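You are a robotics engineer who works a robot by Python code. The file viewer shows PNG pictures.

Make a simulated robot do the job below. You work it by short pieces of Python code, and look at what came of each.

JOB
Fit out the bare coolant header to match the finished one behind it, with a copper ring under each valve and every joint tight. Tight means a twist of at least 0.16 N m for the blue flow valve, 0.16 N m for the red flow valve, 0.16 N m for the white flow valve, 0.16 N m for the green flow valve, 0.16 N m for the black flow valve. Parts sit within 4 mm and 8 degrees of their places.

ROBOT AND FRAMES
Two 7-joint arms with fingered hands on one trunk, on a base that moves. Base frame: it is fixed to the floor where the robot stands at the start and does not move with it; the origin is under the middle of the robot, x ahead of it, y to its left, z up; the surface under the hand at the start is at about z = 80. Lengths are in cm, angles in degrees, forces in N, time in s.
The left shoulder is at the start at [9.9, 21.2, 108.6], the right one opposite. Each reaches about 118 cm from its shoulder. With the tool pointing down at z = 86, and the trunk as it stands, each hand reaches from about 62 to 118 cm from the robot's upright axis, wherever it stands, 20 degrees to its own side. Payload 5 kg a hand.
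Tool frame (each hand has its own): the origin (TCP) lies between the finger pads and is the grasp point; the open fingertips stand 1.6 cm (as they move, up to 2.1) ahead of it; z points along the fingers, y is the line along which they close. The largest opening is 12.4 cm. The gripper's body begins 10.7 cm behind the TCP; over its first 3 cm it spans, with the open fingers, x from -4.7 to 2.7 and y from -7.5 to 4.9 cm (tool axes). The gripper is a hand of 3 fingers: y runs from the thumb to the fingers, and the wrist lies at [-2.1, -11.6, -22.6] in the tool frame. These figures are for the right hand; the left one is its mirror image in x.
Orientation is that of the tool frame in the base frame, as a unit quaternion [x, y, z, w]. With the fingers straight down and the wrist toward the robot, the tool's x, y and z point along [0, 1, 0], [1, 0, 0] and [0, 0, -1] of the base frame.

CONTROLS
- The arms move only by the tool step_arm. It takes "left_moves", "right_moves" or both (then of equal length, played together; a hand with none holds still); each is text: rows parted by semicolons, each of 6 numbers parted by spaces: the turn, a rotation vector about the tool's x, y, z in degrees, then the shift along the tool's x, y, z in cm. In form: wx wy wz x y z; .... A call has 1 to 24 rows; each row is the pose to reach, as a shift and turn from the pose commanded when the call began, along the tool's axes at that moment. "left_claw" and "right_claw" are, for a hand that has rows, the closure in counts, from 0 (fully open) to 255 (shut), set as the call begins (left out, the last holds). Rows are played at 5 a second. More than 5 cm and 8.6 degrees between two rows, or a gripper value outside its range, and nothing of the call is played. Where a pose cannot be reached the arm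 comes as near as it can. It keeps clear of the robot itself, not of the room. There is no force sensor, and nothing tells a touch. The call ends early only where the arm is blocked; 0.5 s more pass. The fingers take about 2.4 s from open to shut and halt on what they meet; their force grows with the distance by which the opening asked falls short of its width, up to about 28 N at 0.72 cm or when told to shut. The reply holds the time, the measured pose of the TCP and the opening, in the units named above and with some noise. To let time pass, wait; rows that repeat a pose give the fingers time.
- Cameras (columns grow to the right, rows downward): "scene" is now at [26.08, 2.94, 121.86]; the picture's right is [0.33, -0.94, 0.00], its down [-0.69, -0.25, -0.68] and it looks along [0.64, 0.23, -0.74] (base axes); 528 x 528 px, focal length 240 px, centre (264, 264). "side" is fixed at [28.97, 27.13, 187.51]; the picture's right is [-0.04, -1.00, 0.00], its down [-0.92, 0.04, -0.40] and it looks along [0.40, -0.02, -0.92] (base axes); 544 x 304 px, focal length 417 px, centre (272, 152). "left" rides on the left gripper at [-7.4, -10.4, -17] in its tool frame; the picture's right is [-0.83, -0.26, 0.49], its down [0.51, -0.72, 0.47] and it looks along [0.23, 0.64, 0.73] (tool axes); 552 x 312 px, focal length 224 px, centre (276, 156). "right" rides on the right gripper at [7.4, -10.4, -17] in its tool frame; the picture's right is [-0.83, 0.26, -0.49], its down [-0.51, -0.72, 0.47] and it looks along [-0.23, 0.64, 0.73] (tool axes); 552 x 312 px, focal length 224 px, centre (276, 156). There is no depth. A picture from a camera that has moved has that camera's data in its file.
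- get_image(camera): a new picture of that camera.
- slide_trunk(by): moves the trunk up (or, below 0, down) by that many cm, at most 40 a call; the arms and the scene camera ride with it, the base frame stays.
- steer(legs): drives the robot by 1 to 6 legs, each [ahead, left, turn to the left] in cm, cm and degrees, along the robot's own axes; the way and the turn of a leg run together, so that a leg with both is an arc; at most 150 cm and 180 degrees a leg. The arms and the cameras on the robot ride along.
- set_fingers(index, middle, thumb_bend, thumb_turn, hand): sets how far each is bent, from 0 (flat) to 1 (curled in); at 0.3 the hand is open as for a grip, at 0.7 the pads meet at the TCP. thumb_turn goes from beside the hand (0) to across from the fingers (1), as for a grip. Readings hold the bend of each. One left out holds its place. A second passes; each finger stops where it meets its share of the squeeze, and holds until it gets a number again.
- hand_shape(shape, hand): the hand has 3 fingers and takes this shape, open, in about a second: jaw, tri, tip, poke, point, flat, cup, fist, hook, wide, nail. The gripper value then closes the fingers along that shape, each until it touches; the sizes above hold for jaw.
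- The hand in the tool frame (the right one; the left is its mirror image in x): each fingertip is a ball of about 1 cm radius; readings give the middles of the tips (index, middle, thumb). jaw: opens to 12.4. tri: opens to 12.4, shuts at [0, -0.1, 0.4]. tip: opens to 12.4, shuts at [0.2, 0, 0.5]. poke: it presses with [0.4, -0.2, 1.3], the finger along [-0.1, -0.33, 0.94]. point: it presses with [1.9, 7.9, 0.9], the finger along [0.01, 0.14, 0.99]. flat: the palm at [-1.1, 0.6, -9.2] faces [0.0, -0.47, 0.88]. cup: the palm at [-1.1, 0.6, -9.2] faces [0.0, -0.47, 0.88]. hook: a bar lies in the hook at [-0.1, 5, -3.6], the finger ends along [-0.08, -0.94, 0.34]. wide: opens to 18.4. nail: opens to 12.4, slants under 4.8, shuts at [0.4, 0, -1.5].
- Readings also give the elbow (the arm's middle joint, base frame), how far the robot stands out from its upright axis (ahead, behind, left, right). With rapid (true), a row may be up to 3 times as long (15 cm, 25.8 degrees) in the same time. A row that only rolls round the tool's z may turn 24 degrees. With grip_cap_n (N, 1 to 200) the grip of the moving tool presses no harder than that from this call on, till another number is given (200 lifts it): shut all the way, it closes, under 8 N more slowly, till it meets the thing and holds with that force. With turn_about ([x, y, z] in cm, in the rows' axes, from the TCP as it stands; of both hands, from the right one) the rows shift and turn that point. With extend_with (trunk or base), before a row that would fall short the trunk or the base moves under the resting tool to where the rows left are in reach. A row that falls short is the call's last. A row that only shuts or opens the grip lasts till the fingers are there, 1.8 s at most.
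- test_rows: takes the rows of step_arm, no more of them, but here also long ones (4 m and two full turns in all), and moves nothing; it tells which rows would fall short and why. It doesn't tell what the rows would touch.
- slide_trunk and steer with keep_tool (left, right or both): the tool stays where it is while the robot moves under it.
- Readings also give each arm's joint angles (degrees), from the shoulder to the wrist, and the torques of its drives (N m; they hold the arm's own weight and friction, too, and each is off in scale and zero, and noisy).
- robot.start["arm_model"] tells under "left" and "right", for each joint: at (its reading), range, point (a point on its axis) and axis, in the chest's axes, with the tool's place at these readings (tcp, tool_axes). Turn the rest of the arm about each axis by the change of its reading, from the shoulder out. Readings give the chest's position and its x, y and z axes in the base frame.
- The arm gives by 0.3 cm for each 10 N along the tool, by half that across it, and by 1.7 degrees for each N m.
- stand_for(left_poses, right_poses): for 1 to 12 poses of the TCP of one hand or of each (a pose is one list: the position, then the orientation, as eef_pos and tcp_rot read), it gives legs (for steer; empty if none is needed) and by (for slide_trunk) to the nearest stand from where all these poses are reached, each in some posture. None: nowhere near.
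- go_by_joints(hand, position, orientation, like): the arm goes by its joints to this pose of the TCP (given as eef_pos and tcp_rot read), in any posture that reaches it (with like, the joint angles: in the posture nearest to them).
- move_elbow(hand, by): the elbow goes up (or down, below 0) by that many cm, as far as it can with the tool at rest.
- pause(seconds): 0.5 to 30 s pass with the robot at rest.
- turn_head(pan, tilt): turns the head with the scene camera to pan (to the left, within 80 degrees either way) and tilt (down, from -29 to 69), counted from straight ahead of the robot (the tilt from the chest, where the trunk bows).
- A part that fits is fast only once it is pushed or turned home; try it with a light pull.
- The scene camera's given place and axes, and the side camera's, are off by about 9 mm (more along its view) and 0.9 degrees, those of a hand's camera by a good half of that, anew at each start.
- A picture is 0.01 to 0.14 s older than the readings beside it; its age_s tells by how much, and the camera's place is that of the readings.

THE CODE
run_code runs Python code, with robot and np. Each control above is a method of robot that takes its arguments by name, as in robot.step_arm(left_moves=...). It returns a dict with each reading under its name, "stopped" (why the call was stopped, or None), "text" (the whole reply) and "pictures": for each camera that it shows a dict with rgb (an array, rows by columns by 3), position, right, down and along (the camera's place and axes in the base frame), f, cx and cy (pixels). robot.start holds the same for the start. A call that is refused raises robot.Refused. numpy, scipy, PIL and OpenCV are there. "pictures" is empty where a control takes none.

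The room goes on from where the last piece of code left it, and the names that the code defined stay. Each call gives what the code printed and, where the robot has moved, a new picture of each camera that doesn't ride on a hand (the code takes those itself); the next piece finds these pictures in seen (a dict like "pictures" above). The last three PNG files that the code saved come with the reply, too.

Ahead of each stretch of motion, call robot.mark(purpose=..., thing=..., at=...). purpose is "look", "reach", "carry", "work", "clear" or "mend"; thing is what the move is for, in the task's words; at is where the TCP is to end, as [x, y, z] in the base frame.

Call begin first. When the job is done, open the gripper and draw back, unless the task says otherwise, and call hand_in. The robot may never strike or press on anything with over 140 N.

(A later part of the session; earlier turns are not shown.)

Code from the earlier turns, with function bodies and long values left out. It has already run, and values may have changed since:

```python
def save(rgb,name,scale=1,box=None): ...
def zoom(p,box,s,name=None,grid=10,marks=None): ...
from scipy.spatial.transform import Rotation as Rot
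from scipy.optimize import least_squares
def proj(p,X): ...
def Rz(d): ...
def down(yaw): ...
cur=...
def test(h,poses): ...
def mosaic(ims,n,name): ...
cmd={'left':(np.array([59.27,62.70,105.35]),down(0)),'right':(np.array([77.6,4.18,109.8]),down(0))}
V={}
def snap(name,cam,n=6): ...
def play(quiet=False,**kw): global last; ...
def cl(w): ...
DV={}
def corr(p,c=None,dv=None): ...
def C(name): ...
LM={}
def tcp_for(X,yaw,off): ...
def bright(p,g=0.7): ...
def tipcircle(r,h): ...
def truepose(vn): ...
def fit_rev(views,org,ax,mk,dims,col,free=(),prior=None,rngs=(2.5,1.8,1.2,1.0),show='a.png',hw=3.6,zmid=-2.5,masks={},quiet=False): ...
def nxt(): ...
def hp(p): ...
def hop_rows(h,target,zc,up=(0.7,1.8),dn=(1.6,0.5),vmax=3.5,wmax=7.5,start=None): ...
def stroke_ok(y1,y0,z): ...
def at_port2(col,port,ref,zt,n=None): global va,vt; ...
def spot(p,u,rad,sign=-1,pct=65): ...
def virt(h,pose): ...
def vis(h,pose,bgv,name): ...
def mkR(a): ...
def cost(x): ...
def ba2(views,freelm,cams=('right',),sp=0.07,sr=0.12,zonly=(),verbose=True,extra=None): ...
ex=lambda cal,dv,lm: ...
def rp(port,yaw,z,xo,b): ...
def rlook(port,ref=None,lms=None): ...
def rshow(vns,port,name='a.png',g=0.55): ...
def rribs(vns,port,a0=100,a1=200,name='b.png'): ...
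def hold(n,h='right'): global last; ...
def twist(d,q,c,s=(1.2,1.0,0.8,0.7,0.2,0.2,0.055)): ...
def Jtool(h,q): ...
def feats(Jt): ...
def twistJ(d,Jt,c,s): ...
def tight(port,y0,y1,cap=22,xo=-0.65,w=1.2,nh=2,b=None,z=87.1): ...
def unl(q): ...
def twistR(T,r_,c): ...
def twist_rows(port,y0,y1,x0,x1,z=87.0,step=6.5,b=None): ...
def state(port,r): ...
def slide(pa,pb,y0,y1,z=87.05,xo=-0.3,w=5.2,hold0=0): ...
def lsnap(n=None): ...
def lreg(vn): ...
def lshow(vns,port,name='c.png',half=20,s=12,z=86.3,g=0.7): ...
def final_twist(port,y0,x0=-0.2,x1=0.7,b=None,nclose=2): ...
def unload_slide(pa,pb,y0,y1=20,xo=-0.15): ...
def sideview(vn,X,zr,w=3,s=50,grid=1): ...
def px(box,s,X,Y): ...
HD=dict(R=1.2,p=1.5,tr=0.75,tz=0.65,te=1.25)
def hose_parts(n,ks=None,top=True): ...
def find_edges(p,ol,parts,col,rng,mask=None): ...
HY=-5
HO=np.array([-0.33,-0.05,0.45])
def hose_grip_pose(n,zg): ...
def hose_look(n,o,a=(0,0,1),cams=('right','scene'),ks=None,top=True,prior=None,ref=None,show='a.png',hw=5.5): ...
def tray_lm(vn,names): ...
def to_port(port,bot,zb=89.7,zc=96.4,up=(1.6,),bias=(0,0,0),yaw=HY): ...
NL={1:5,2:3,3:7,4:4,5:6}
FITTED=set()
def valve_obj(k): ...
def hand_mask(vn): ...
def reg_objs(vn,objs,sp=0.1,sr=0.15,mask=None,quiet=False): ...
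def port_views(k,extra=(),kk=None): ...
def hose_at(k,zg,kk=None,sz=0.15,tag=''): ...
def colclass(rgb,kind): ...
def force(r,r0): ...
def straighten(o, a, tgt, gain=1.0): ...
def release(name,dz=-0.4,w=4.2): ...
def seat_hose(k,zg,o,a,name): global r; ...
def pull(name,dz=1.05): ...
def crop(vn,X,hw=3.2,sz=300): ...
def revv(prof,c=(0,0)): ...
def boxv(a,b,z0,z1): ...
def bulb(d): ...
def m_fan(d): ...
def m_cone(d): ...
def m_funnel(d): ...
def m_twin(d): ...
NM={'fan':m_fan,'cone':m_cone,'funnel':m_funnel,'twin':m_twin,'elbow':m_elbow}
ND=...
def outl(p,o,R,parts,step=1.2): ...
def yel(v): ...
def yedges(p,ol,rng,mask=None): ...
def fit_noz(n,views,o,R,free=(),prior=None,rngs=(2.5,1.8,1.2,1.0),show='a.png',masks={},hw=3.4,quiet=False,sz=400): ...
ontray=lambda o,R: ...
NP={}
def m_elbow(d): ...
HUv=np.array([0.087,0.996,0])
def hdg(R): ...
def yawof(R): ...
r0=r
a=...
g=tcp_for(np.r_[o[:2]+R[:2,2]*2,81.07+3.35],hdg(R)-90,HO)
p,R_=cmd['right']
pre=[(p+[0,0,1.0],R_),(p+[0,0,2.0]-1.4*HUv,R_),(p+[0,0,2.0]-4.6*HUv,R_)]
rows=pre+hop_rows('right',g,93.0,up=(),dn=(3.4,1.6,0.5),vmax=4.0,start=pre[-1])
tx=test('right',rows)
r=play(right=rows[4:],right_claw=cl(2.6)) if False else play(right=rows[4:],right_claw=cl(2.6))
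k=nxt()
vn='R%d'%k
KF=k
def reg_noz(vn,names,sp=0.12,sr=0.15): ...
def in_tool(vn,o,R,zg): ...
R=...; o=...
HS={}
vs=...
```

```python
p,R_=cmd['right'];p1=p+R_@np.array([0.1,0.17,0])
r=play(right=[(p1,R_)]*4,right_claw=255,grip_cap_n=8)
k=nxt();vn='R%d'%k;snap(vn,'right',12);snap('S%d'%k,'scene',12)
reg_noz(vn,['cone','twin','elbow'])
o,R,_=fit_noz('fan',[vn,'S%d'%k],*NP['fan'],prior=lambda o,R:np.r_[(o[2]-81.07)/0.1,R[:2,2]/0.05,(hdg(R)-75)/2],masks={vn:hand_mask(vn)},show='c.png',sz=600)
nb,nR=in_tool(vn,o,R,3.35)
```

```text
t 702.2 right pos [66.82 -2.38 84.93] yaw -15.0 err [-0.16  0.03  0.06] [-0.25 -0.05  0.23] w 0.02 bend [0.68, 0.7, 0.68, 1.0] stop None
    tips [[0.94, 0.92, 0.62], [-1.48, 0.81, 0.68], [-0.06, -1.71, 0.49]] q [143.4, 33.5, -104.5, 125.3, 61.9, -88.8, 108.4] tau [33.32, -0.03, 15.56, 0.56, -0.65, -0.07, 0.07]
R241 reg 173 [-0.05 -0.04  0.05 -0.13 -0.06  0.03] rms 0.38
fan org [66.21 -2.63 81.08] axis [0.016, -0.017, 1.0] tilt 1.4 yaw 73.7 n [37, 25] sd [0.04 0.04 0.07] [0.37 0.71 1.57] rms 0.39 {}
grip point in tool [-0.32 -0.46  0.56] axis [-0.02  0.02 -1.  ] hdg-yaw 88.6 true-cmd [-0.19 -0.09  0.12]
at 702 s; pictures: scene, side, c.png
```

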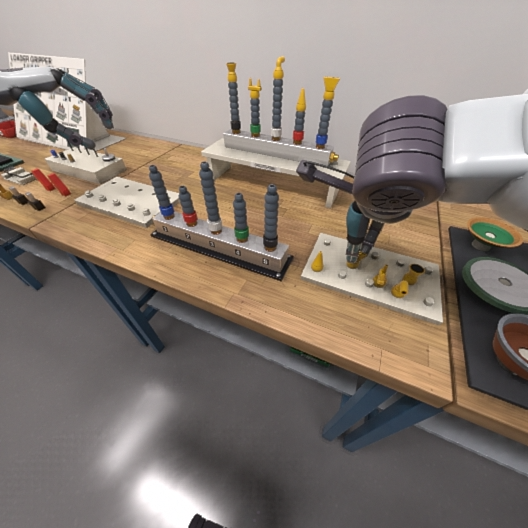

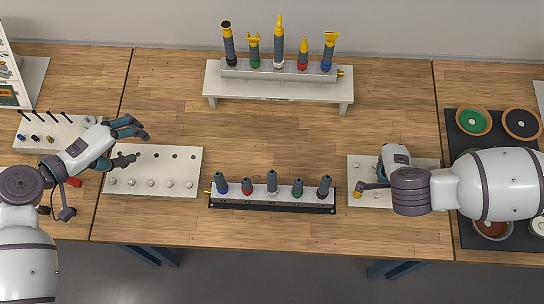

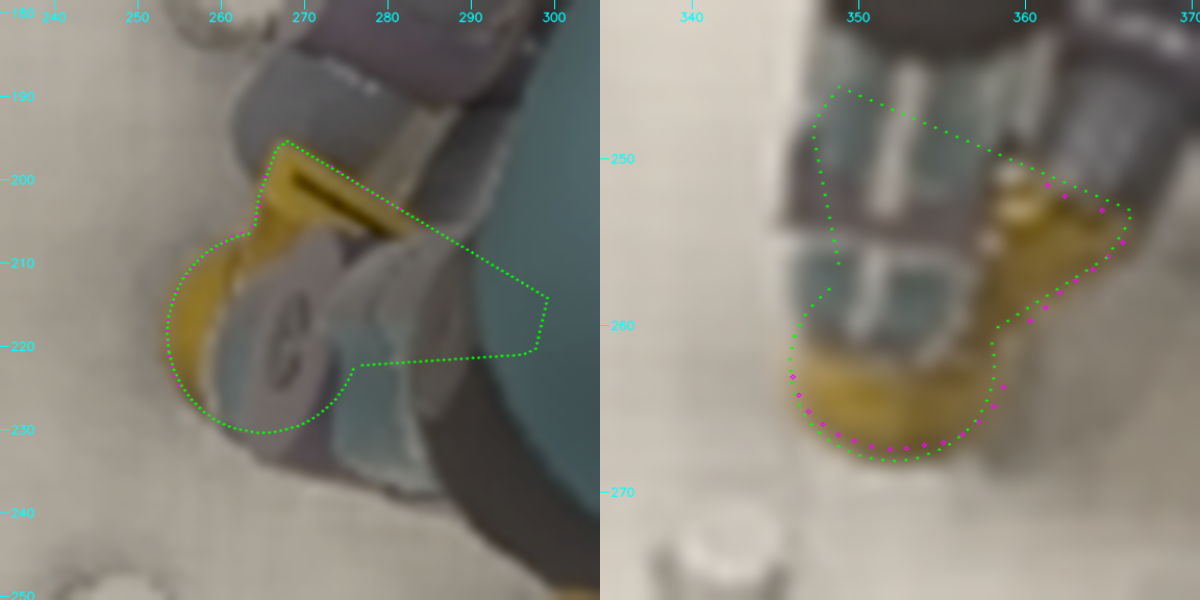

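```python
HTOP={k:87.75+1.5*NL[k]+1.25 for k in range(1,6)};SEAT={k:87.75+1.5*NL[k]+0.18 for k in range(1,6)}
HXY={k:LM['p%d'%k][:2]+[0.02,-0.04] for k in range(1,6)}
def noz_to(k,nb,yaw,zc,up,dn=(2.6,0.9,0.25),gap=0.6,name=''):
    g=tcp_for(np.r_[HXY[k],HTOP[k]+gap],yaw,nb)
    rows=hop_rows('right',g,zc,up=up,dn=dn,vmax=3.8)
    cur['right']=cmd['right'];tx=test('right',rows);assert tx.startswith('every'),tx
    print(np.array([np.r_[q[0],yawof(q[1])] for q in rows]))
    return rows,g
nb=np.array([-0.3,-0.47,3.9])
rows,g=noz_to(1,nb,-4.3,105.3,(0.15,1.0,3.2,6.8,10.6,14.2))
print(len(rows))
```

```text
[[ 66.98  -2.41  85.02 -15.18]
 [ 66.98  -2.41  85.87 -15.18]
 [ 66.98  -2.41  88.07 -15.18]
 [ 66.98  -2.41  91.67 -15.18]
 [ 66.98  -2.41  95.47 -15.18]
 [ 66.98  -2.41  99.07 -15.18]
 [ 66.97  -2.27 101.41 -14.64]
 [ 66.9   -0.96 104.7  -13.82]
 [ 66.73   2.49 105.3  -13.  ]
 [ 66.54   6.1  105.3  -12.17]
 [ 66.36   9.71 105.3  -11.35]
 [ 66.18  13.32 105.3  -10.52]
 [ 65.99  16.93 105.3   -9.7 ]
 [ 65.81  20.54 105.3   -8.87]
 [ 65.62  24.15 105.3   -8.05]
 [ 65.44  27.76 105.3   -7.23]
 [ 65.26  31.37 105.3   -6.4 ]
 [ 65.07  34.98 105.3   -5.58]
 [ 64.89  38.57 105.05  -4.75]
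 [ 64.83  39.71 103.6   -4.3 ]
 [ 64.83  39.71 101.9   -4.3 ]
 [ 64.83  39.71 101.25  -4.3 ]
 [ 64.83  39.71 101.    -4.3 ]]
23
at 702 s; pictures: scene, side
```

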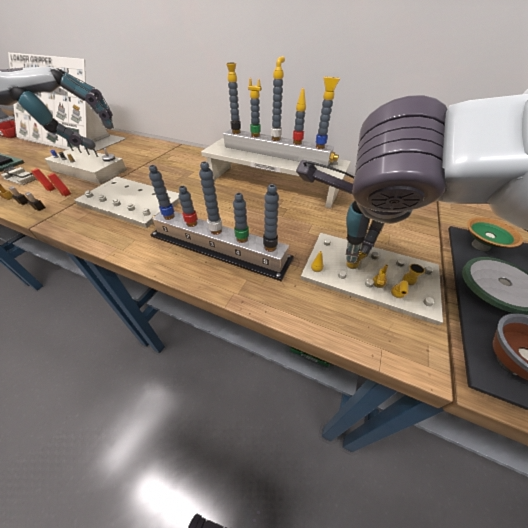

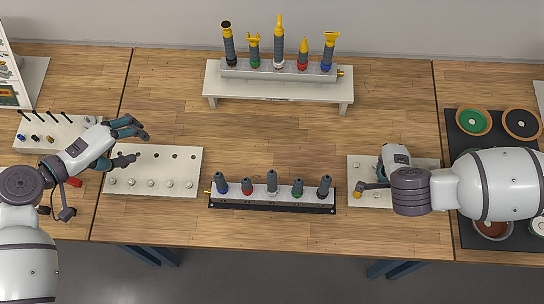

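```python
robot.mark(purpose='carry',thing='fan nozzle to the 5-link hose',at=np.round(g[0]-[0,0,2.2],1).tolist())
r=play(right=rows[:3])
k=nxt();vn='R%d'%k;snap(vn,'right',12);snap('S%d'%k,'scene',12)
reg_noz(vn,['cone','twin','elbow']);pm,Rm=truepose(vn)
def hand_prior(vn,nb,nR,sp=0.15,sr=0.05):
    pm,Rm=truepose(vn);return lambda o,R:np.r_[(Rm.T@(o-pm)-nb)/sp,Rot.from_matrix((Rm@nR).T@R).as_rotvec()/sr]
o,R,_=fit_noz('fan',[vn,'S%d'%k],pm+Rm@nb,Rm@nR,prior=hand_prior(vn,nb,nR),masks={vn:hand_mask(vn)},show='c.png',sz=600)
nb,nR=in_tool(vn,o,R,3.35)
```

```text
t 703.3 right pos [66.87 -2.5  87.94] yaw -15.0 err [-0.11 -0.09 -0.13] [-0.25 -0.05  0.23] w 0.33 bend [0.69, 0.7, 0.67, 1.0] stop None
    tips [[0.77, 1.01, 0.52], [-1.61, 0.88, 0.45], [-0.06, -1.46, 0.26]] q [144.6, 33.9, -102.6, 125.0, 64.4, -89.8, 106.8] tau [34.39, -0.08, 16.82, -0.33, -0.96, -0.13, 0.29]
R242 reg 152 [-0.13 -0.11  0.04 -0.1  -0.   -0.04] rms 0.42
fan org [66.06 -2.64 84.19] axis [0.078, -0.047, 0.996] tilt 5.2 yaw 72.4 n [34, 32] sd [0.04 0.03 0.06] [0.49 0.64 1.84] rms 0.48 {}
grip point in tool [-0.37 -0.35  0.5 ] axis [-0.03  0.09 -1.  ] hdg-yaw 87.3 true-cmd [-0.22 -0.12 -0.05]
at 703 s; pictures: scene, side, c.png
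```

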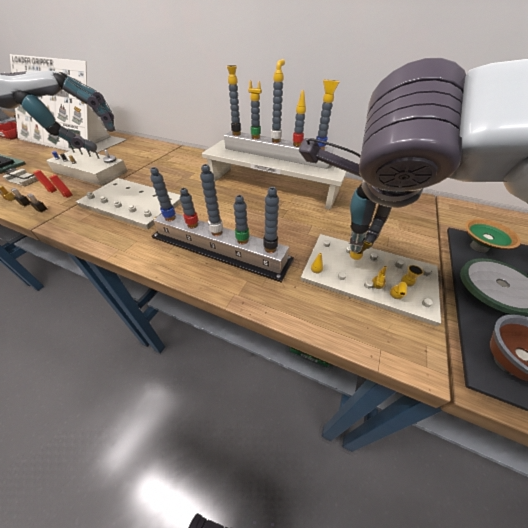

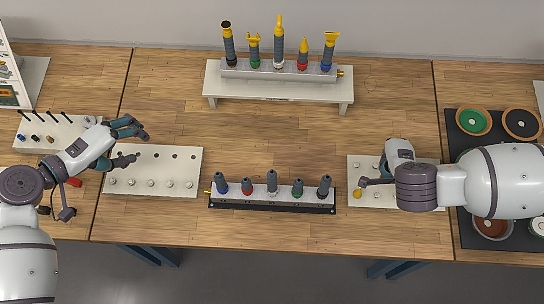

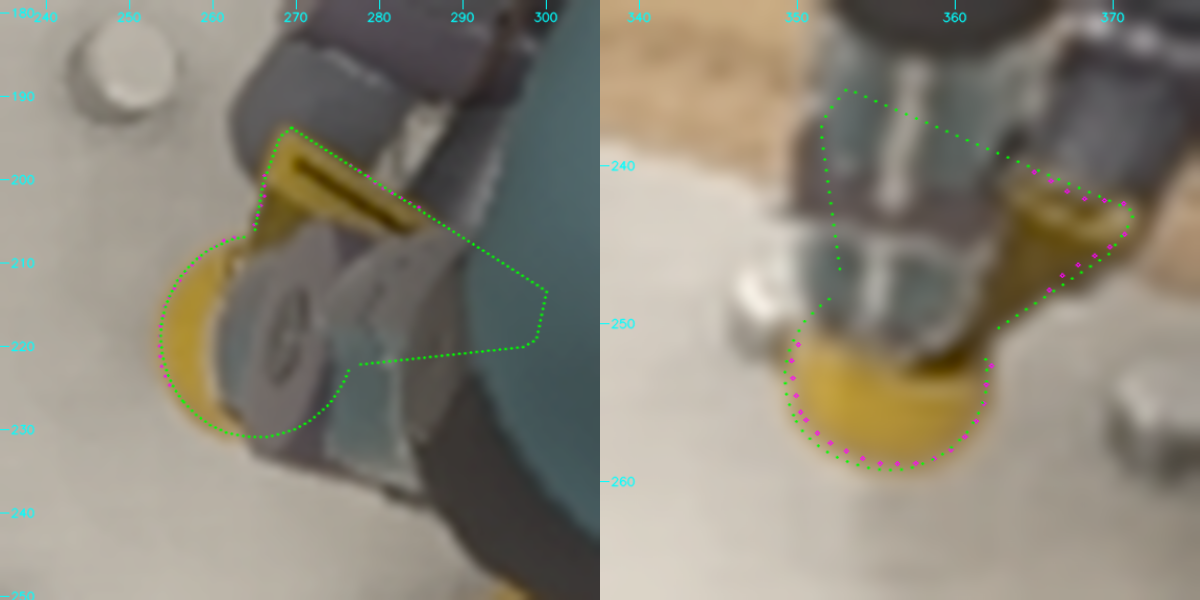

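```python
def noz_goal(k,nb,nR,h,gap=0.6,gain=0.85,yaw=None):
    # hand pose that stands the part upright with heading h over hose k
    R0=down(0);Rn=R0@nR;w=np.cross(Rn[:,2],[0,0,1.])*gain;R1=Rot.from_rotvec(w).as_matrix()@R0
    R1=(Rz(h-hdg(R1@nR)) if yaw is None else Rz(yaw))@R1
    return (np.r_[HXY[k],HTOP[k]+gap]-R1@nb,R1)
def noz_carry(g,zc,up,dn=(2.6,0.9,0.25)):
    rows=hop_rows('right',g,zc,up=up,dn=dn,vmax=3.8)
    cur['right']=cmd['right'];tx=test('right',rows);assert tx.startswith('every'),tx
    return play(right=rows)
def hose_obj(k): return (HS[k][0],HS[k][1],hose_parts(NL[k])(HD),'hose')
NOZON={}
def noz_at(n,k,nb,nR,sp=0.2,sr=0.06,kk=None,show='a.png'):
    if kk is None:
        kk=nxt()
        for v,c in zip('RSL',('right','scene','left')): snap(v+str(kk),c,14)
    vs=[v+str(kk) for v in'RSL']
    objs=[valve_obj(j) for j in range(1,6)]+[(HS[j][0],HS[j][1],hose_parts(NL[j],top=(j!=k and j not in NOZON))(HD),'hose') for j in range(1,6)]
    for v in vs: reg_objs(v,objs)
    pm,Rm=truepose(vs[0])
    o,R,_=fit_noz(n,vs,pm+Rm@nb,Rm@nR,prior=hand_prior(vs[0],nb,nR,sp,sr),masks={vs[0]:hand_mask(vs[0])},show=show,sz=520,hw=4)
    print('bottom-hose',o[:2]-HXY[k],'to go %.2f'%(o[2]-SEAT[k]),'in tool',Rm.T@(o-pm),'true-cmd',pm-cmd['right'][0])
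    return o,R,Rm.T@(o-pm),Rm.T@R
g=noz_goal(1,nb,nR,85,gain=0.8);print(g[0],yawof(g[1]))
r=noz_carry(g,105.3,(0.8,3.8,7.5,11.1));r0=r
o,R,nb,nR=noz_at('fan',1,nb,nR)
```

```text
[ 64.73  39.79 100.97] -2.3256819184881445
t 707.7 right pos [ 64.53  39.88 101.07] yaw -2.3 err [-0.2   0.09  0.1 ] [ 0.24 -0.2   0.03] w 0.15 bend [0.7, 0.7, 0.68, 1.0] stop None
    tips [[0.8, 0.93, 0.5], [-1.61, 0.88, 0.45], [-0.02, -1.5, 0.42]] q [151.3, -14.7, -91.3, 81.5, 73.3, -93.1, 97.2] tau [33.19, 13.81, 15.92, -3.53, -1.1, -0.09, 0.29]
R243 reg 352 [ 0.05 -0.09  0.06 -0.23 -0.07 -0.09  0.02] rms 0.55
S243 reg 487 [-0.04  0.01  0.06 -0.02  0.06  0.02 -0.04] rms 0.48
L243 reg 505 [ 0.07 -0.08  0.03  0.06 -0.02 -0.09 -0.04] rms 0.59
fan org [64.31 39.34 97.14] axis [0.022, 0.009, 1.0] tilt 1.4 yaw 86.5 n [31, 20, 57] sd [0.02 0.02 0.01] [0.38 0.55 1.13] rms 0.50 {}
bottom-hose [-0.03 -0.11] to go 1.71 in tool [-0.33 -0.72  3.85] true-cmd [ 0.04 -0.04  0.06]
at 708 s; pictures: scene, side, a.png
```

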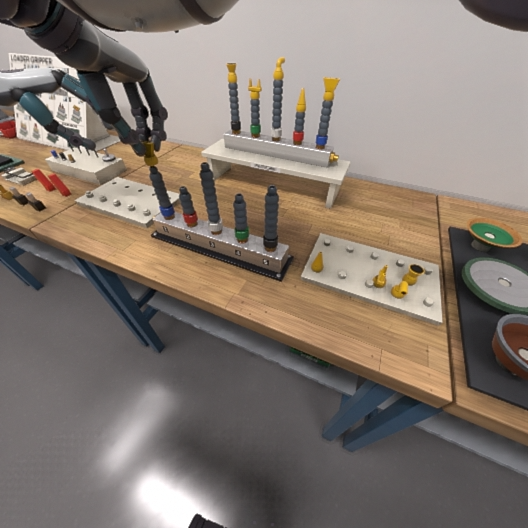

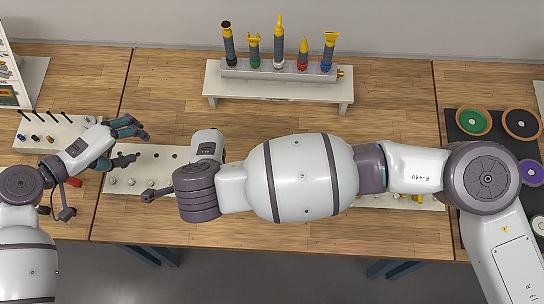

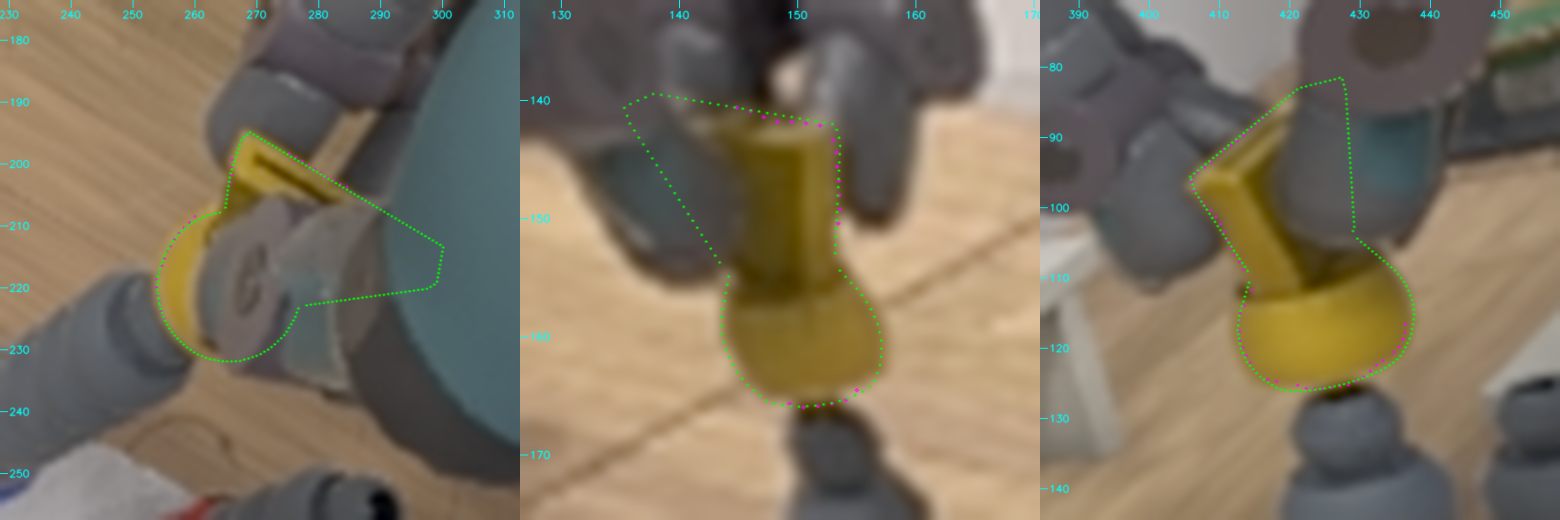

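```python
def seat_noz(n,k,o,R,h,name,push=0.6,cap=12,gain=0.7,claw=None):
    global r
    p0,R0=cmd['right'];w=np.cross(R[:,2],[0,0,1.])*gain;Rr=Rot.from_rotvec(w).as_matrix()
    if h is not None: Rr=Rz(h-hdg(Rr@R))@Rr
    p=o+Rr@(p0-o)+np.r_[HXY[k]-o[:2],0];R1=Rr@R0;tg=o[2]-SEAT[k];print(p-p0,yawof(R1))
    r=play(right=[(p+[0,0,-0.25],R1),(p+[0,0,-tg+0.9],R1),(p+[0,0,-tg+0.5],R1)]);f=force(r,r0);print(f)
    if abs(f[2])<4:
        robot.mark(purpose='work',thing=name,at=np.round(p+[0,0,-tg],1).tolist())
        r=play(right=[(p+[0,0,-tg+0.1],R1),(p+[0,0,-tg-push/2],R1),(p+[0,0,-tg-push],R1)],grip_cap_n=cap,right_claw=claw);print(force(r,r0))
seat_noz('fan',1,o,R,85,'fan nozzle on the 5-link hose',claw=255)
o,R,nb2,nR2=noz_at('fan',1,nb,nR,sp=0.4)
```

```text
[-0.02  0.07  0.01] -3.892853449260202
t 708.8 right pos [ 64.47  39.91 100.01] yaw -3.9 err [-0.24  0.05  0.24] [0.02 0.27 0.04] w 0.15 bend [0.7, 0.7, 0.68, 1.0] stop None
    tips [[0.8, 0.93, 0.5], [-1.61, 0.88, 0.45], [-0.02, -1.5, 0.42]] q [150.6, -15.2, -92.0, 81.7, 72.5, -93.6, 99.4] tau [32.46, 12.95, 14.86, -3.18, -0.86, -0.26, 0.18]
[-0.7 -0.1  1.8]
t 709.9 right pos [64.62 39.97 99.11] yaw -3.9 err [-0.09  0.11  0.44] [0.1  0.03 0.04] w 0.43 bend [0.7, 0.7, 0.67, 1.0] stop None
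    tips [[0.8, 0.93, 0.5], [-1.5, 0.9, 0.58], [0.05, -1.36, 0.19]] q [149.5, -15.2, -91.8, 82.0, 71.1, -94.0, 99.8] tau [28.58, 8.24, 11.28, -1.2, 0.08, 0.03, 0.05]
[ 0.1 -0.5 10. ]
R244 reg 373 [ 0.11 -0.04 -0.02 -0.17 -0.1  -0.1   0.08] rms 0.58
S244 reg 470 [-0.04 -0.01  0.06 -0.06  0.03  0.07 -0.03] rms 0.50
L244 reg 488 [-0.   -0.   -0.06  0.17 -0.05 -0.21 -0.02] rms 0.57
fan org [64.27 39.55 95.46] axis [0.017, 0.006, 1.0] tilt 1.0 yaw 86.1 n [30, 22, 62] sd [0.02 0.02 0.01] [0.42 0.52 1.18] rms 0.47 {}
bottom-hose [-0.07  0.1 ] to go 0.03 in tool [-0.3  -0.72  3.63] true-cmd [-0.01  0.03  0.46]
at 710 s; pictures: scene, side, a.png
```

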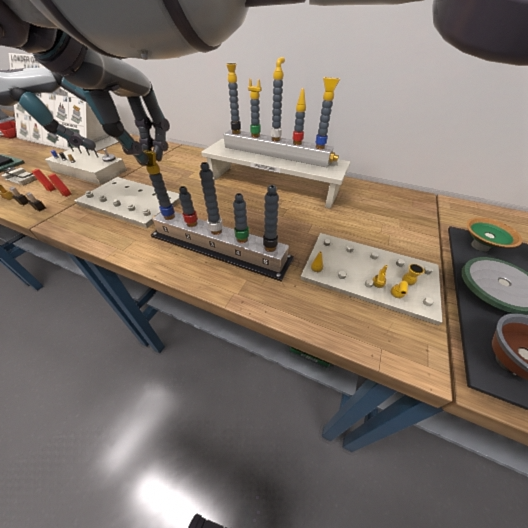

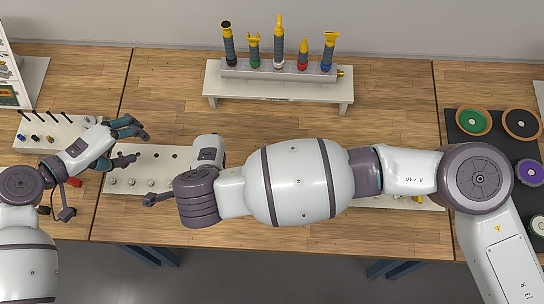

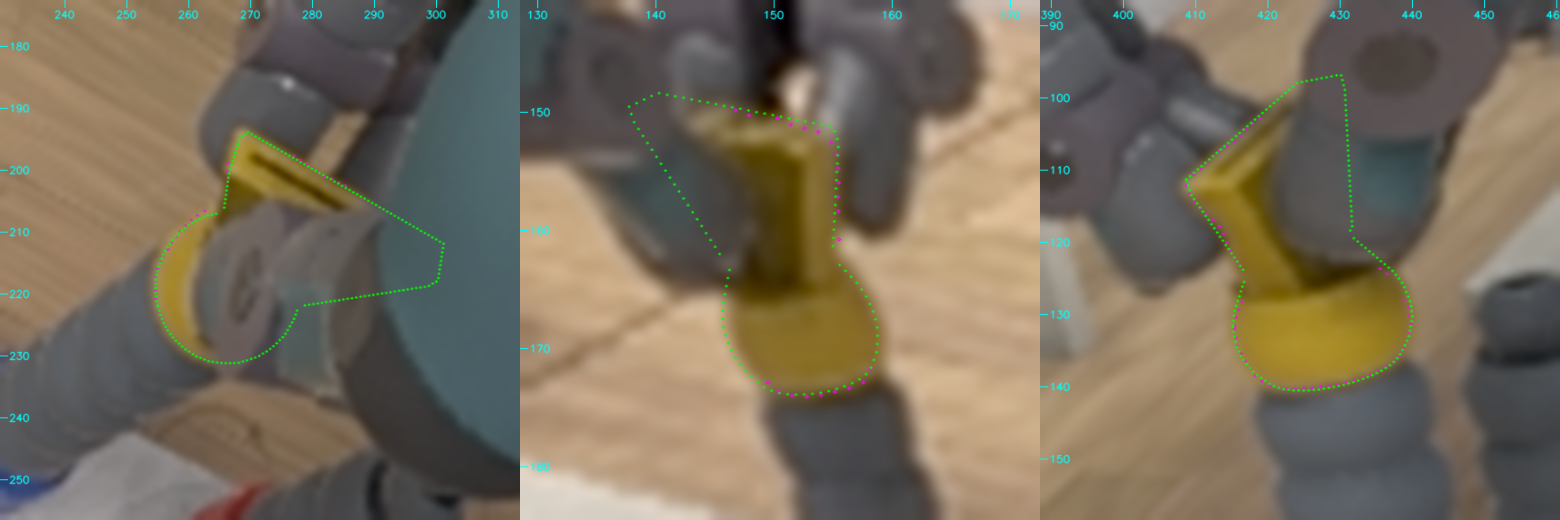

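```python
r=pull('fan nozzle',1.05)
o,R,nb2,nR2=noz_at('fan',1,nb,nR,sp=0.4)
```

```text
t 710.6 right pos [64.66 39.85 99.29] yaw -3.7 err [-0.05 -0.01 -0.43] [-0.07  0.2   0.2 ] w 0.34 bend [0.7, 0.7, 0.67, 1.0] stop None
    tips [[0.8, 0.93, 0.5], [-1.5, 0.9, 0.58], [0.05, -1.36, 0.19]] q [149.6, -15.1, -91.5, 82.1, 71.2, -94.3, 99.5] tau [37.52, 14.94, 19.27, -4.44, -2.19, 0.07, 0.49]
[ 0.9  0.5 -7.5]
R245 reg 362 [ 0.03 -0.12 -0.02 -0.27 -0.07 -0.02  0.06] rms 0.58
S245 reg 464 [-0.02 -0.    0.04 -0.03  0.04  0.06 -0.02] rms 0.47
L245 reg 502 [-0.02 -0.08  0.01 -0.01 -0.1  -0.08 -0.04] rms 0.59
fan org [64.27 39.56 95.47] axis [0.049, -0.034, 0.998] tilt 3.4 yaw 86.6 n [34, 21, 64] sd [0.02 0.02 0.01] [0.35 0.51 1.3 ] rms 0.43 {}
bottom-hose [-0.07  0.12] to go 0.04 in tool [-0.17 -0.81  3.82] true-cmd [ 0.07 -0.08 -0.38]
at 711 s; pictures: scene, side, a.png
```

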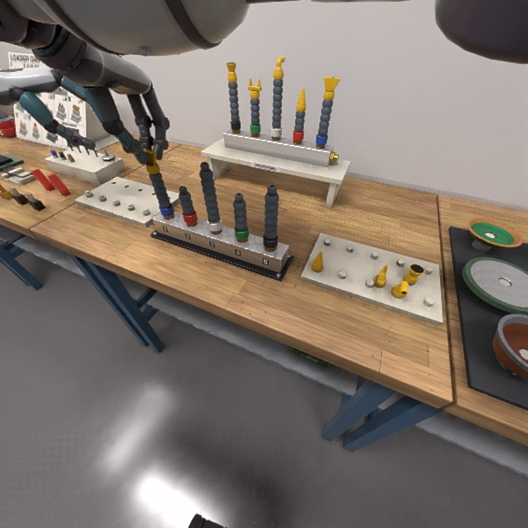

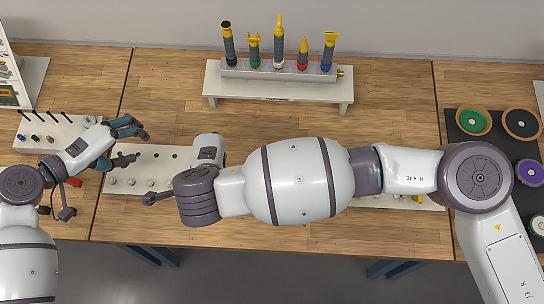

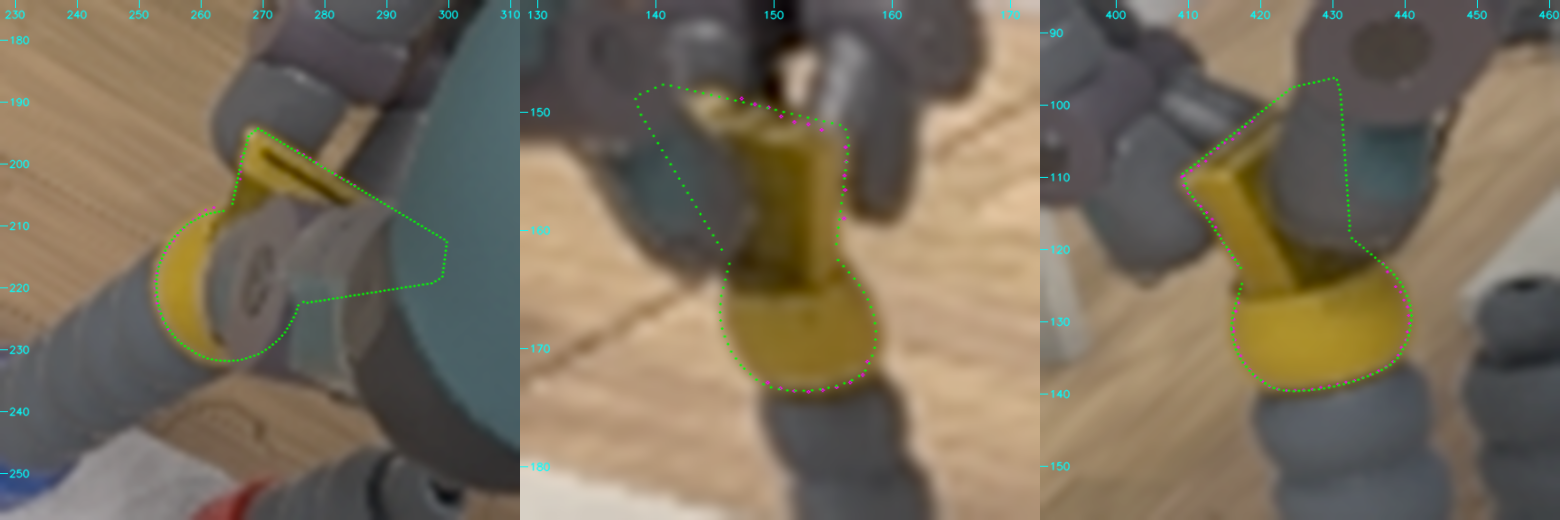

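```python
r=release('fan nozzle',dz=-0.45,w=3.2)
o,R,nb2,nR2=noz_at('fan',1,nb,nR,sp=1.0,sr=0.3)
```

```text
t 711.7 right pos [64.67 39.77 99.31] yaw -3.9 err [-0.04 -0.09  0.04] [0.02 0.11 0.04] w 2.48 bend [0.62, 0.62, 0.6, 1.0] stop None
    tips [[0.85, 2.2, 0.51], [-1.43, 2.25, 0.46], [-0.12, -2.55, 0.31]] q [149.4, -15.2, -91.5, 81.9, 71.0, -94.3, 99.5] tau [33.5, 12.13, 15.36, -2.76, -1.05, -0.13, 0.09]
R246 reg 370 [-0.02  0.02  0.07 -0.22 -0.02 -0.16  0.06] rms 0.60
S246 reg 463 [-0.04 -0.01  0.05 -0.02  0.04  0.05 -0.02] rms 0.48
L246 reg 463 [ 0.02 -0.07  0.03  0.09 -0.08 -0.14 -0.03] rms 0.57
fan org [64.22 39.56 95.47] axis [0.06, -0.029, 0.998] tilt 3.8 yaw 86.4 n [35, 35, 80] sd [0.02 0.02 0.01] [0.33 0.44 0.78] rms 0.39 {}
bottom-hose [-0.12  0.11] to go 0.04 in tool [-0.26 -0.9   3.74] true-cmd [ 0.12 -0.   -0.01]
at 712 s; pictures: scene, side, a.png
```

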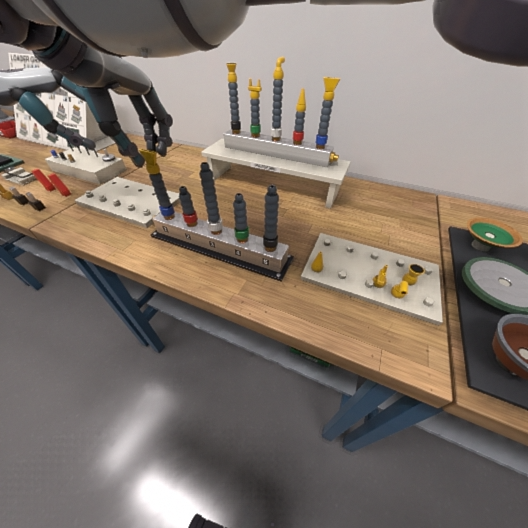

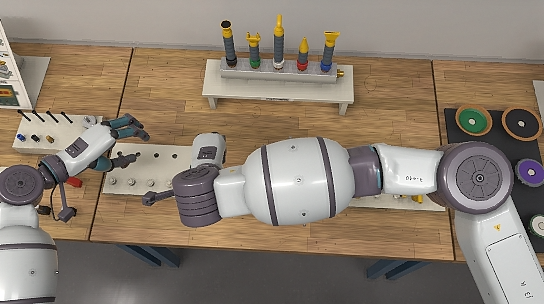

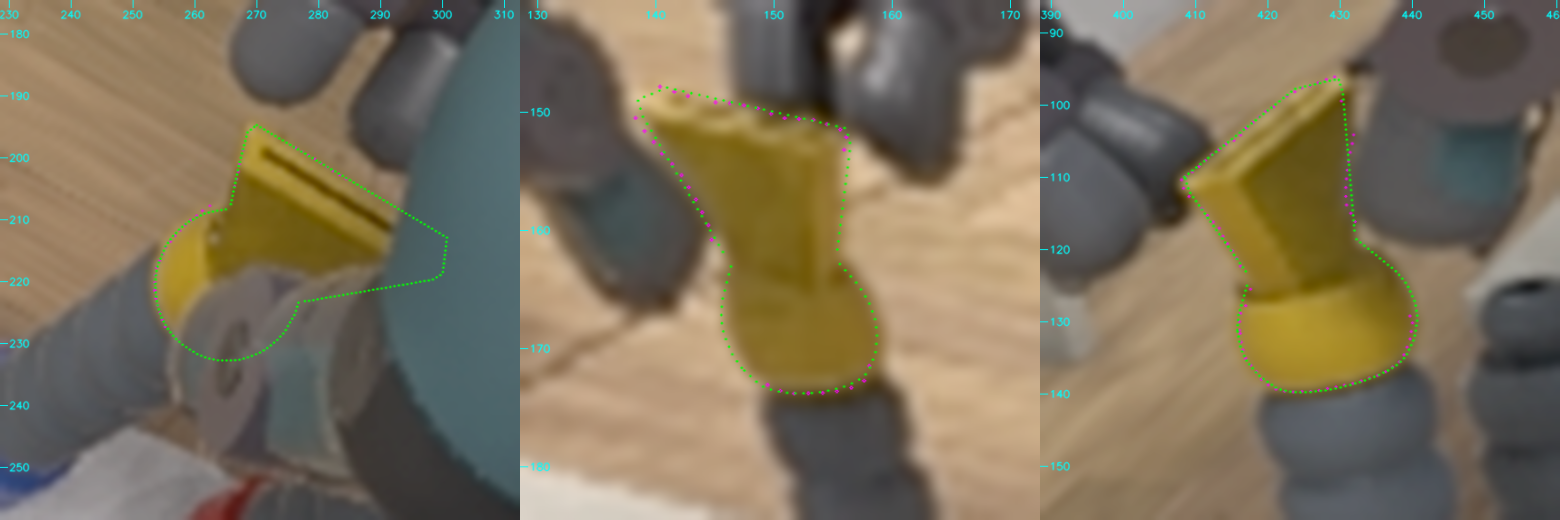

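```python
NOZON[1]=('fan',o,R)
HXY={k:LM['p%d'%k][:2]+[-0.04,0.05] for k in range(1,6)}
o,R,d=fit_noz('cone',['R236','R240','R210','R242'],*NP['cone'],prior=ontray,show='c.png',rngs=(1.8,1.2));NP['cone']=(o,R)
g=tcp_for(np.r_[o[:2]+R[:2,2]*1.0,81.07+1.6],HY,HO);print(g[0])
rows=hop_rows('right',g,103.3,up=(1.0,3.0),dn=(12,8.2,4.8,2.2,0.6),vmax=4.0)
cur['right']=cmd['right'];tx=test('right',rows);print(len(rows),tx);assert tx.startswith('every')
print(np.array([np.r_[q[0],yawof(q[1])] for q in rows]))
```

```text
cone org [62.87  4.13 81.06] axis [0.004, -0.007, 1.0] tilt 0.5 yaw 2.7 n [91, 74, 70, 66] sd [0.   0.   0.01] [0.11 0.11 1.84] rms 0.53 {}
[62.95  4.45 83.12]
19 every row is in reach
right fingertips at the last pose, as now bent (base frame): [[65.4, 5.2, 82.6], [65.1, 2.8, 82.6], [60.3, 4.6, 82.8]]
[[ 64.71  39.86 100.27  -3.89]
 [ 64.71  39.86 102.27  -3.89]
 [ 64.61  37.83 103.27  -3.96]
 [ 64.42  34.06 103.3   -4.06]
 [ 64.23  30.28 103.3   -4.16]
 [ 64.05  26.5  103.3   -4.26]
 [ 63.86  22.73 103.3   -4.36]
 [ 63.67  18.95 103.3   -4.46]
 [ 63.48  15.18 103.3   -4.56]
 [ 63.3   11.4  103.3   -4.66]
 [ 63.11   7.63 103.3   -4.76]
 [ 62.98   5.09 100.92  -4.85]
 [ 62.95   4.51  97.2   -4.95]
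 [ 62.95   4.45  95.12  -5.  ]
 [ 62.95   4.45  91.32  -5.  ]
 [ 62.95   4.45  87.92  -5.  ]
 [ 62.95   4.45  85.32  -5.  ]
 [ 62.95   4.45  83.72  -5.  ]
 [ 62.95   4.45  83.12  -5.  ]]
at 712 s; pictures: scene, side, c.png
```

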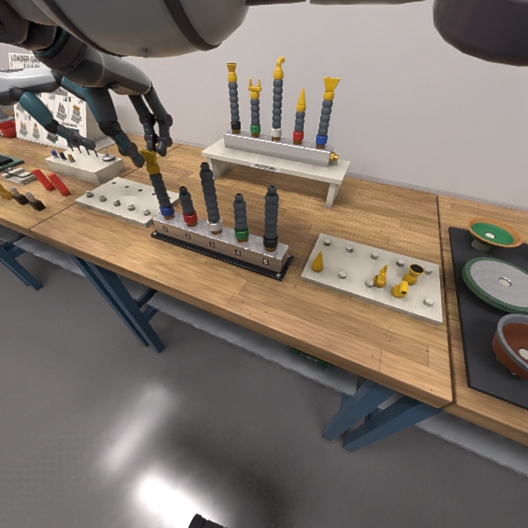

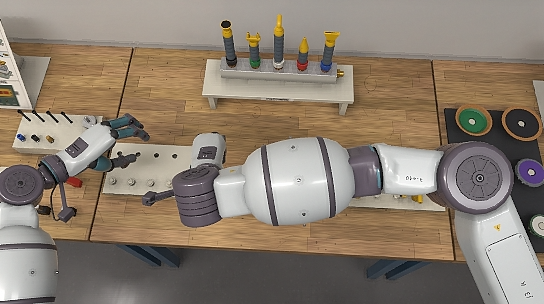

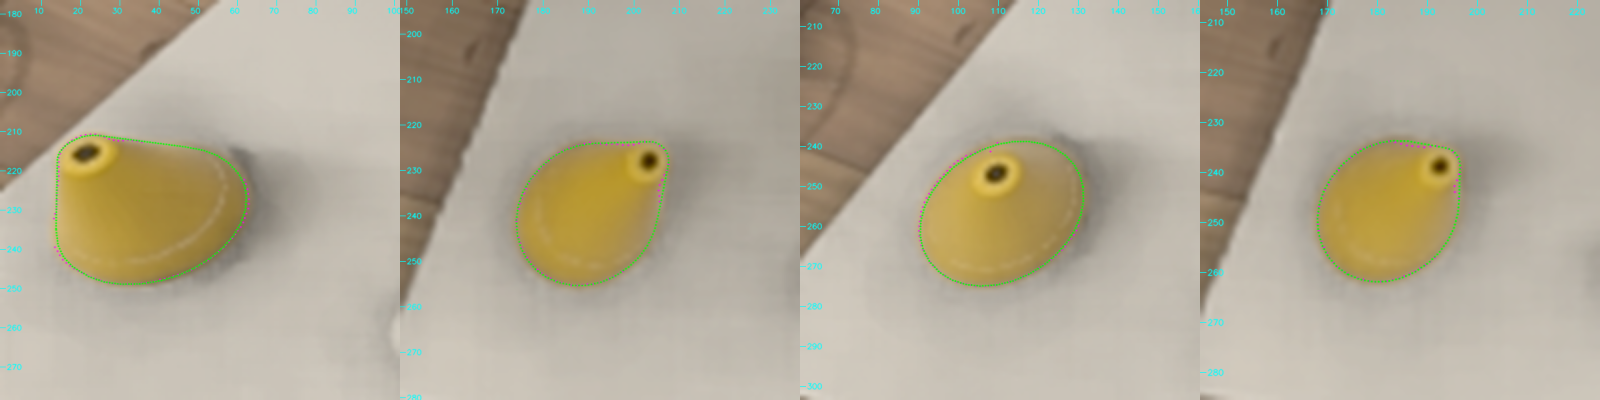

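```python
robot.mark(purpose='reach',thing='cone nozzle',at=np.round(g[0],1).tolist())
r=play(right=rows,right_claw=cl(3.8))
k=nxt();vn='R%d'%k;snap(vn,'right',12);snap('S%d'%k,'scene',16);snap('L%d'%k,'left',16)
save(bright(C(vn))['rgb'],'b.png',2)
reg_objs(vn,[valve_obj(5),hose_obj(5)])
o,R,_=fit_noz('cone',[vn],*NP['cone'],prior=ontray,masks={vn:hand_mask(vn)},show='c.png')
in_tool(vn,o,R,1.6);_=in_tool(vn,*NP['cone'],1.6)
```

```text
t 716.0 right pos [62.77  4.44 83.14] yaw -4.9 err [-0.18 -0.01  0.02] [-0.25 -0.07  0.06] w 3.9 bend [0.58, 0.58, 0.57, 1.0] stop None
    tips [[0.93, 2.75, 0.53], [-1.56, 2.9, 0.51], [-0.05, -2.97, 0.41]] q [136.0, 27.7, -99.6, 127.0, 57.0, -90.9, 106.1] tau [34.92, 1.43, 17.58, 1.24, -0.97, -0.24, 0.34]
R247 reg 198 [-0.1  -0.09 -0.06 -0.09  0.27  0.03  0.58] rms 0.55
cone org [62.88  4.09 81.07] axis [-0.0, -0.0, 1.0] tilt 0.0 yaw -0.8 n [13] sd [0.04 0.02 0.04] [0.57 0.57 9.87] rms 0.11 {}
grip point in tool [-0.29  0.02  0.42] axis [-0. -0. -1.] hdg-yaw 4.2 true-cmd [-0.07 -0.07 -0.03]
grip point in tool [-0.26  0.02  0.43] axis [-0.01 -0.   -1.  ] hdg-yaw 7.7 true-cmd [-0.07 -0.07 -0.03]
at 716 s; pictures: scene, side, b.png, c.png
```

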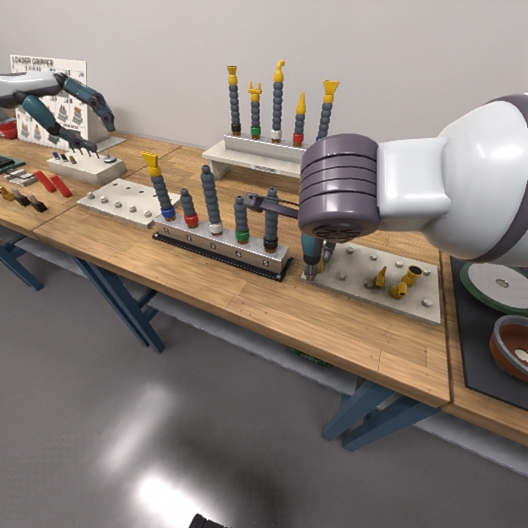

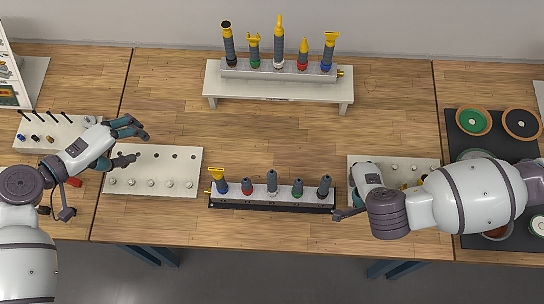

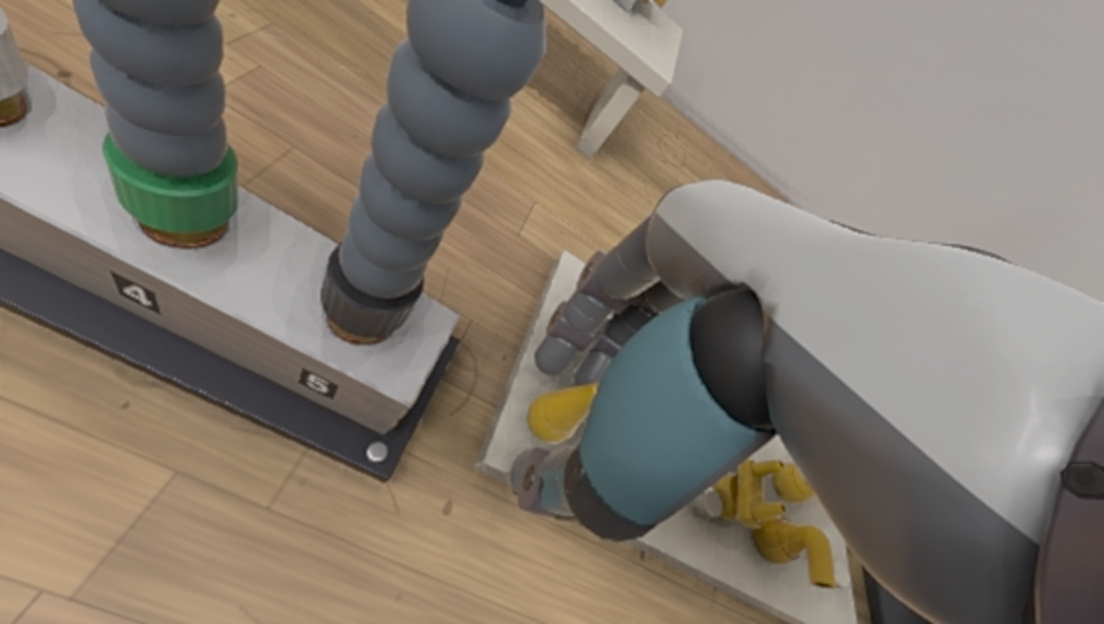

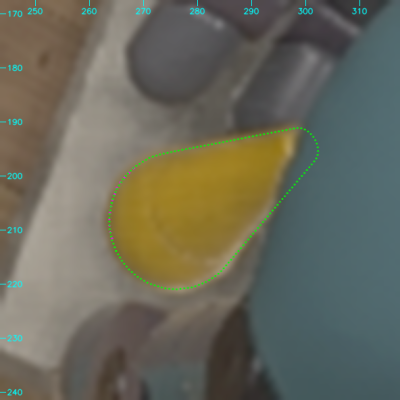

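```python
p,R_=cmd['right'];p1=p+[0,0,-0.15]
r=play(right=[(p1,R_)]*4,right_claw=cl(0.6),grip_cap_n=8)
tc=tipcircle(r,'right');print(tc)
k=nxt();vn='R%d'%k;snap(vn,'right',12);reg_objs(vn,[valve_obj(5),hose_obj(5)])
o,R,_=fit_noz('cone',[vn],*NP['cone'],prior=lambda o,R:np.r_[(o[2]-81.07)/0.1,R[:2,2]/0.05],masks={vn:hand_mask(vn)},show='c.png')
nb,nR=in_tool(vn,o,R,1.5)
```

```text
t 717.3 right pos [62.85  4.43 82.96] yaw -4.9 err [-0.1  -0.02 -0.01] [-0.25 -0.07  0.06] w 2.02 bend [0.66, 0.64, 0.63, 1.0] stop None
    tips [[0.97, 1.66, 0.53], [-1.57, 1.95, 0.46], [0.0, -1.89, 0.19]] q [135.9, 27.7, -99.7, 127.1, 56.8, -91.0, 106.2] tau [32.66, 0.24, 16.49, 1.48, -0.5, -0.18, 0.01]
(array([-0.49,  0.15]), np.float64(2.098809886480149))
R248 reg 172 [-0.1   0.02 -0.02  0.02  0.23  0.03  0.64] rms 0.49
cone org [62.83  4.08 81.07] axis [-0.001, 0.002, 1.0] tilt 0.1 yaw 0.3 n [12] sd [0.08 0.06 0.1 ] [ 2.76  2.82 10.91] rms 0.13 {}
grip point in tool [-0.27 -0.07  0.35] axis [-0. -0. -1.] hdg-yaw 5.3 true-cmd [-0.02 -0.11 -0.05]
at 717 s; pictures: scene, side, c.png
```

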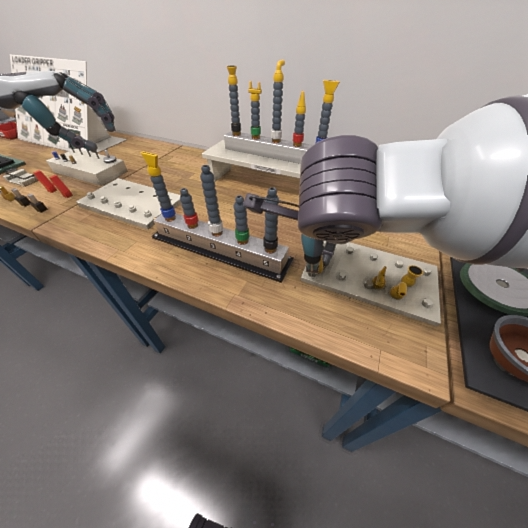

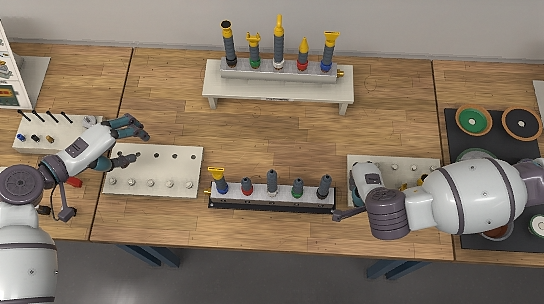

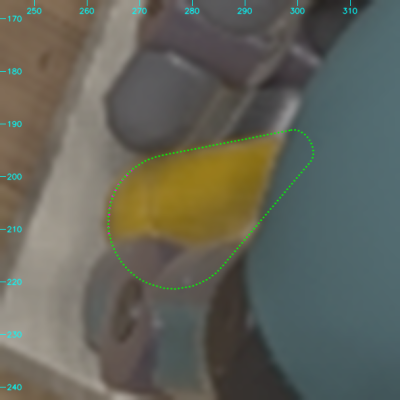

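```python
robot.mark(purpose='carry',thing='cone nozzle to the 3-link hose',at=[63.8,33.5,94.3])
p,R_=cmd['right']
r=play(right=[(p+[0,0,0.15],R_),(p+[0,0,0.5],R_),(p+[0,0,0.9],R_)])
print(tipcircle(r,'right'))
k=nxt();vn='R%d'%k;snap(vn,'right',12);snap('S%d'%k,'scene',12);reg_objs(vn,[valve_obj(5),hose_obj(5)]);pm,Rm=truepose(vn)
o,R,_=fit_noz('cone',[vn],pm+Rm@nb,Rm@nR,prior=hand_prior(vn,nb,nR,np.array([0.1,0.1,0.5]),0.05),masks={vn:hand_mask(vn)},show='c.png')
nb1,nR1=in_tool(vn,o,R,1.5)
mosaic([zoom(bright(C(v)),(250,165,320,240),8) for v in('R%d'%(k-1),vn)],2,'b.png')
```

```text
t 718.4 right pos [62.92  4.51 83.92] yaw -4.9 err [-0.03  0.06  0.05] [-0.25 -0.07  0.06] w 1.73 bend [0.67, 0.65, 0.64, 1.0] stop None
    tips [[0.86, 1.58, 0.39], [-1.47, 1.74, 0.45], [0.0, -1.89, 0.19]] q [136.4, 27.7, -98.9, 127.0, 57.7, -91.3, 105.7] tau [33.11, 1.21, 17.1, 0.5, -0.84, -0.06, 0.2]
(array([-0.42,  0.05]), np.float64(1.9883301104059221))
R249 reg 118 [ 0.13 -0.07 -0.04 -0.15 -0.   -0.04  0.01] rms 0.61
cone org [62.79  4.08 81.73] axis [-0.015, -0.005, 1.0] tilt 0.9 yaw 0.3 n [15] sd [0.08 0.07 0.16] [2.6  2.71 2.73] rms 0.22 {}
grip point in tool [-0.34 -0.14  0.56] axis [-0.01 -0.01 -1.  ] hdg-yaw 5.4 true-cmd [-0.02 -0.04 -0.09]
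at 718 s; pictures: scene, side, c.png, b.png
```

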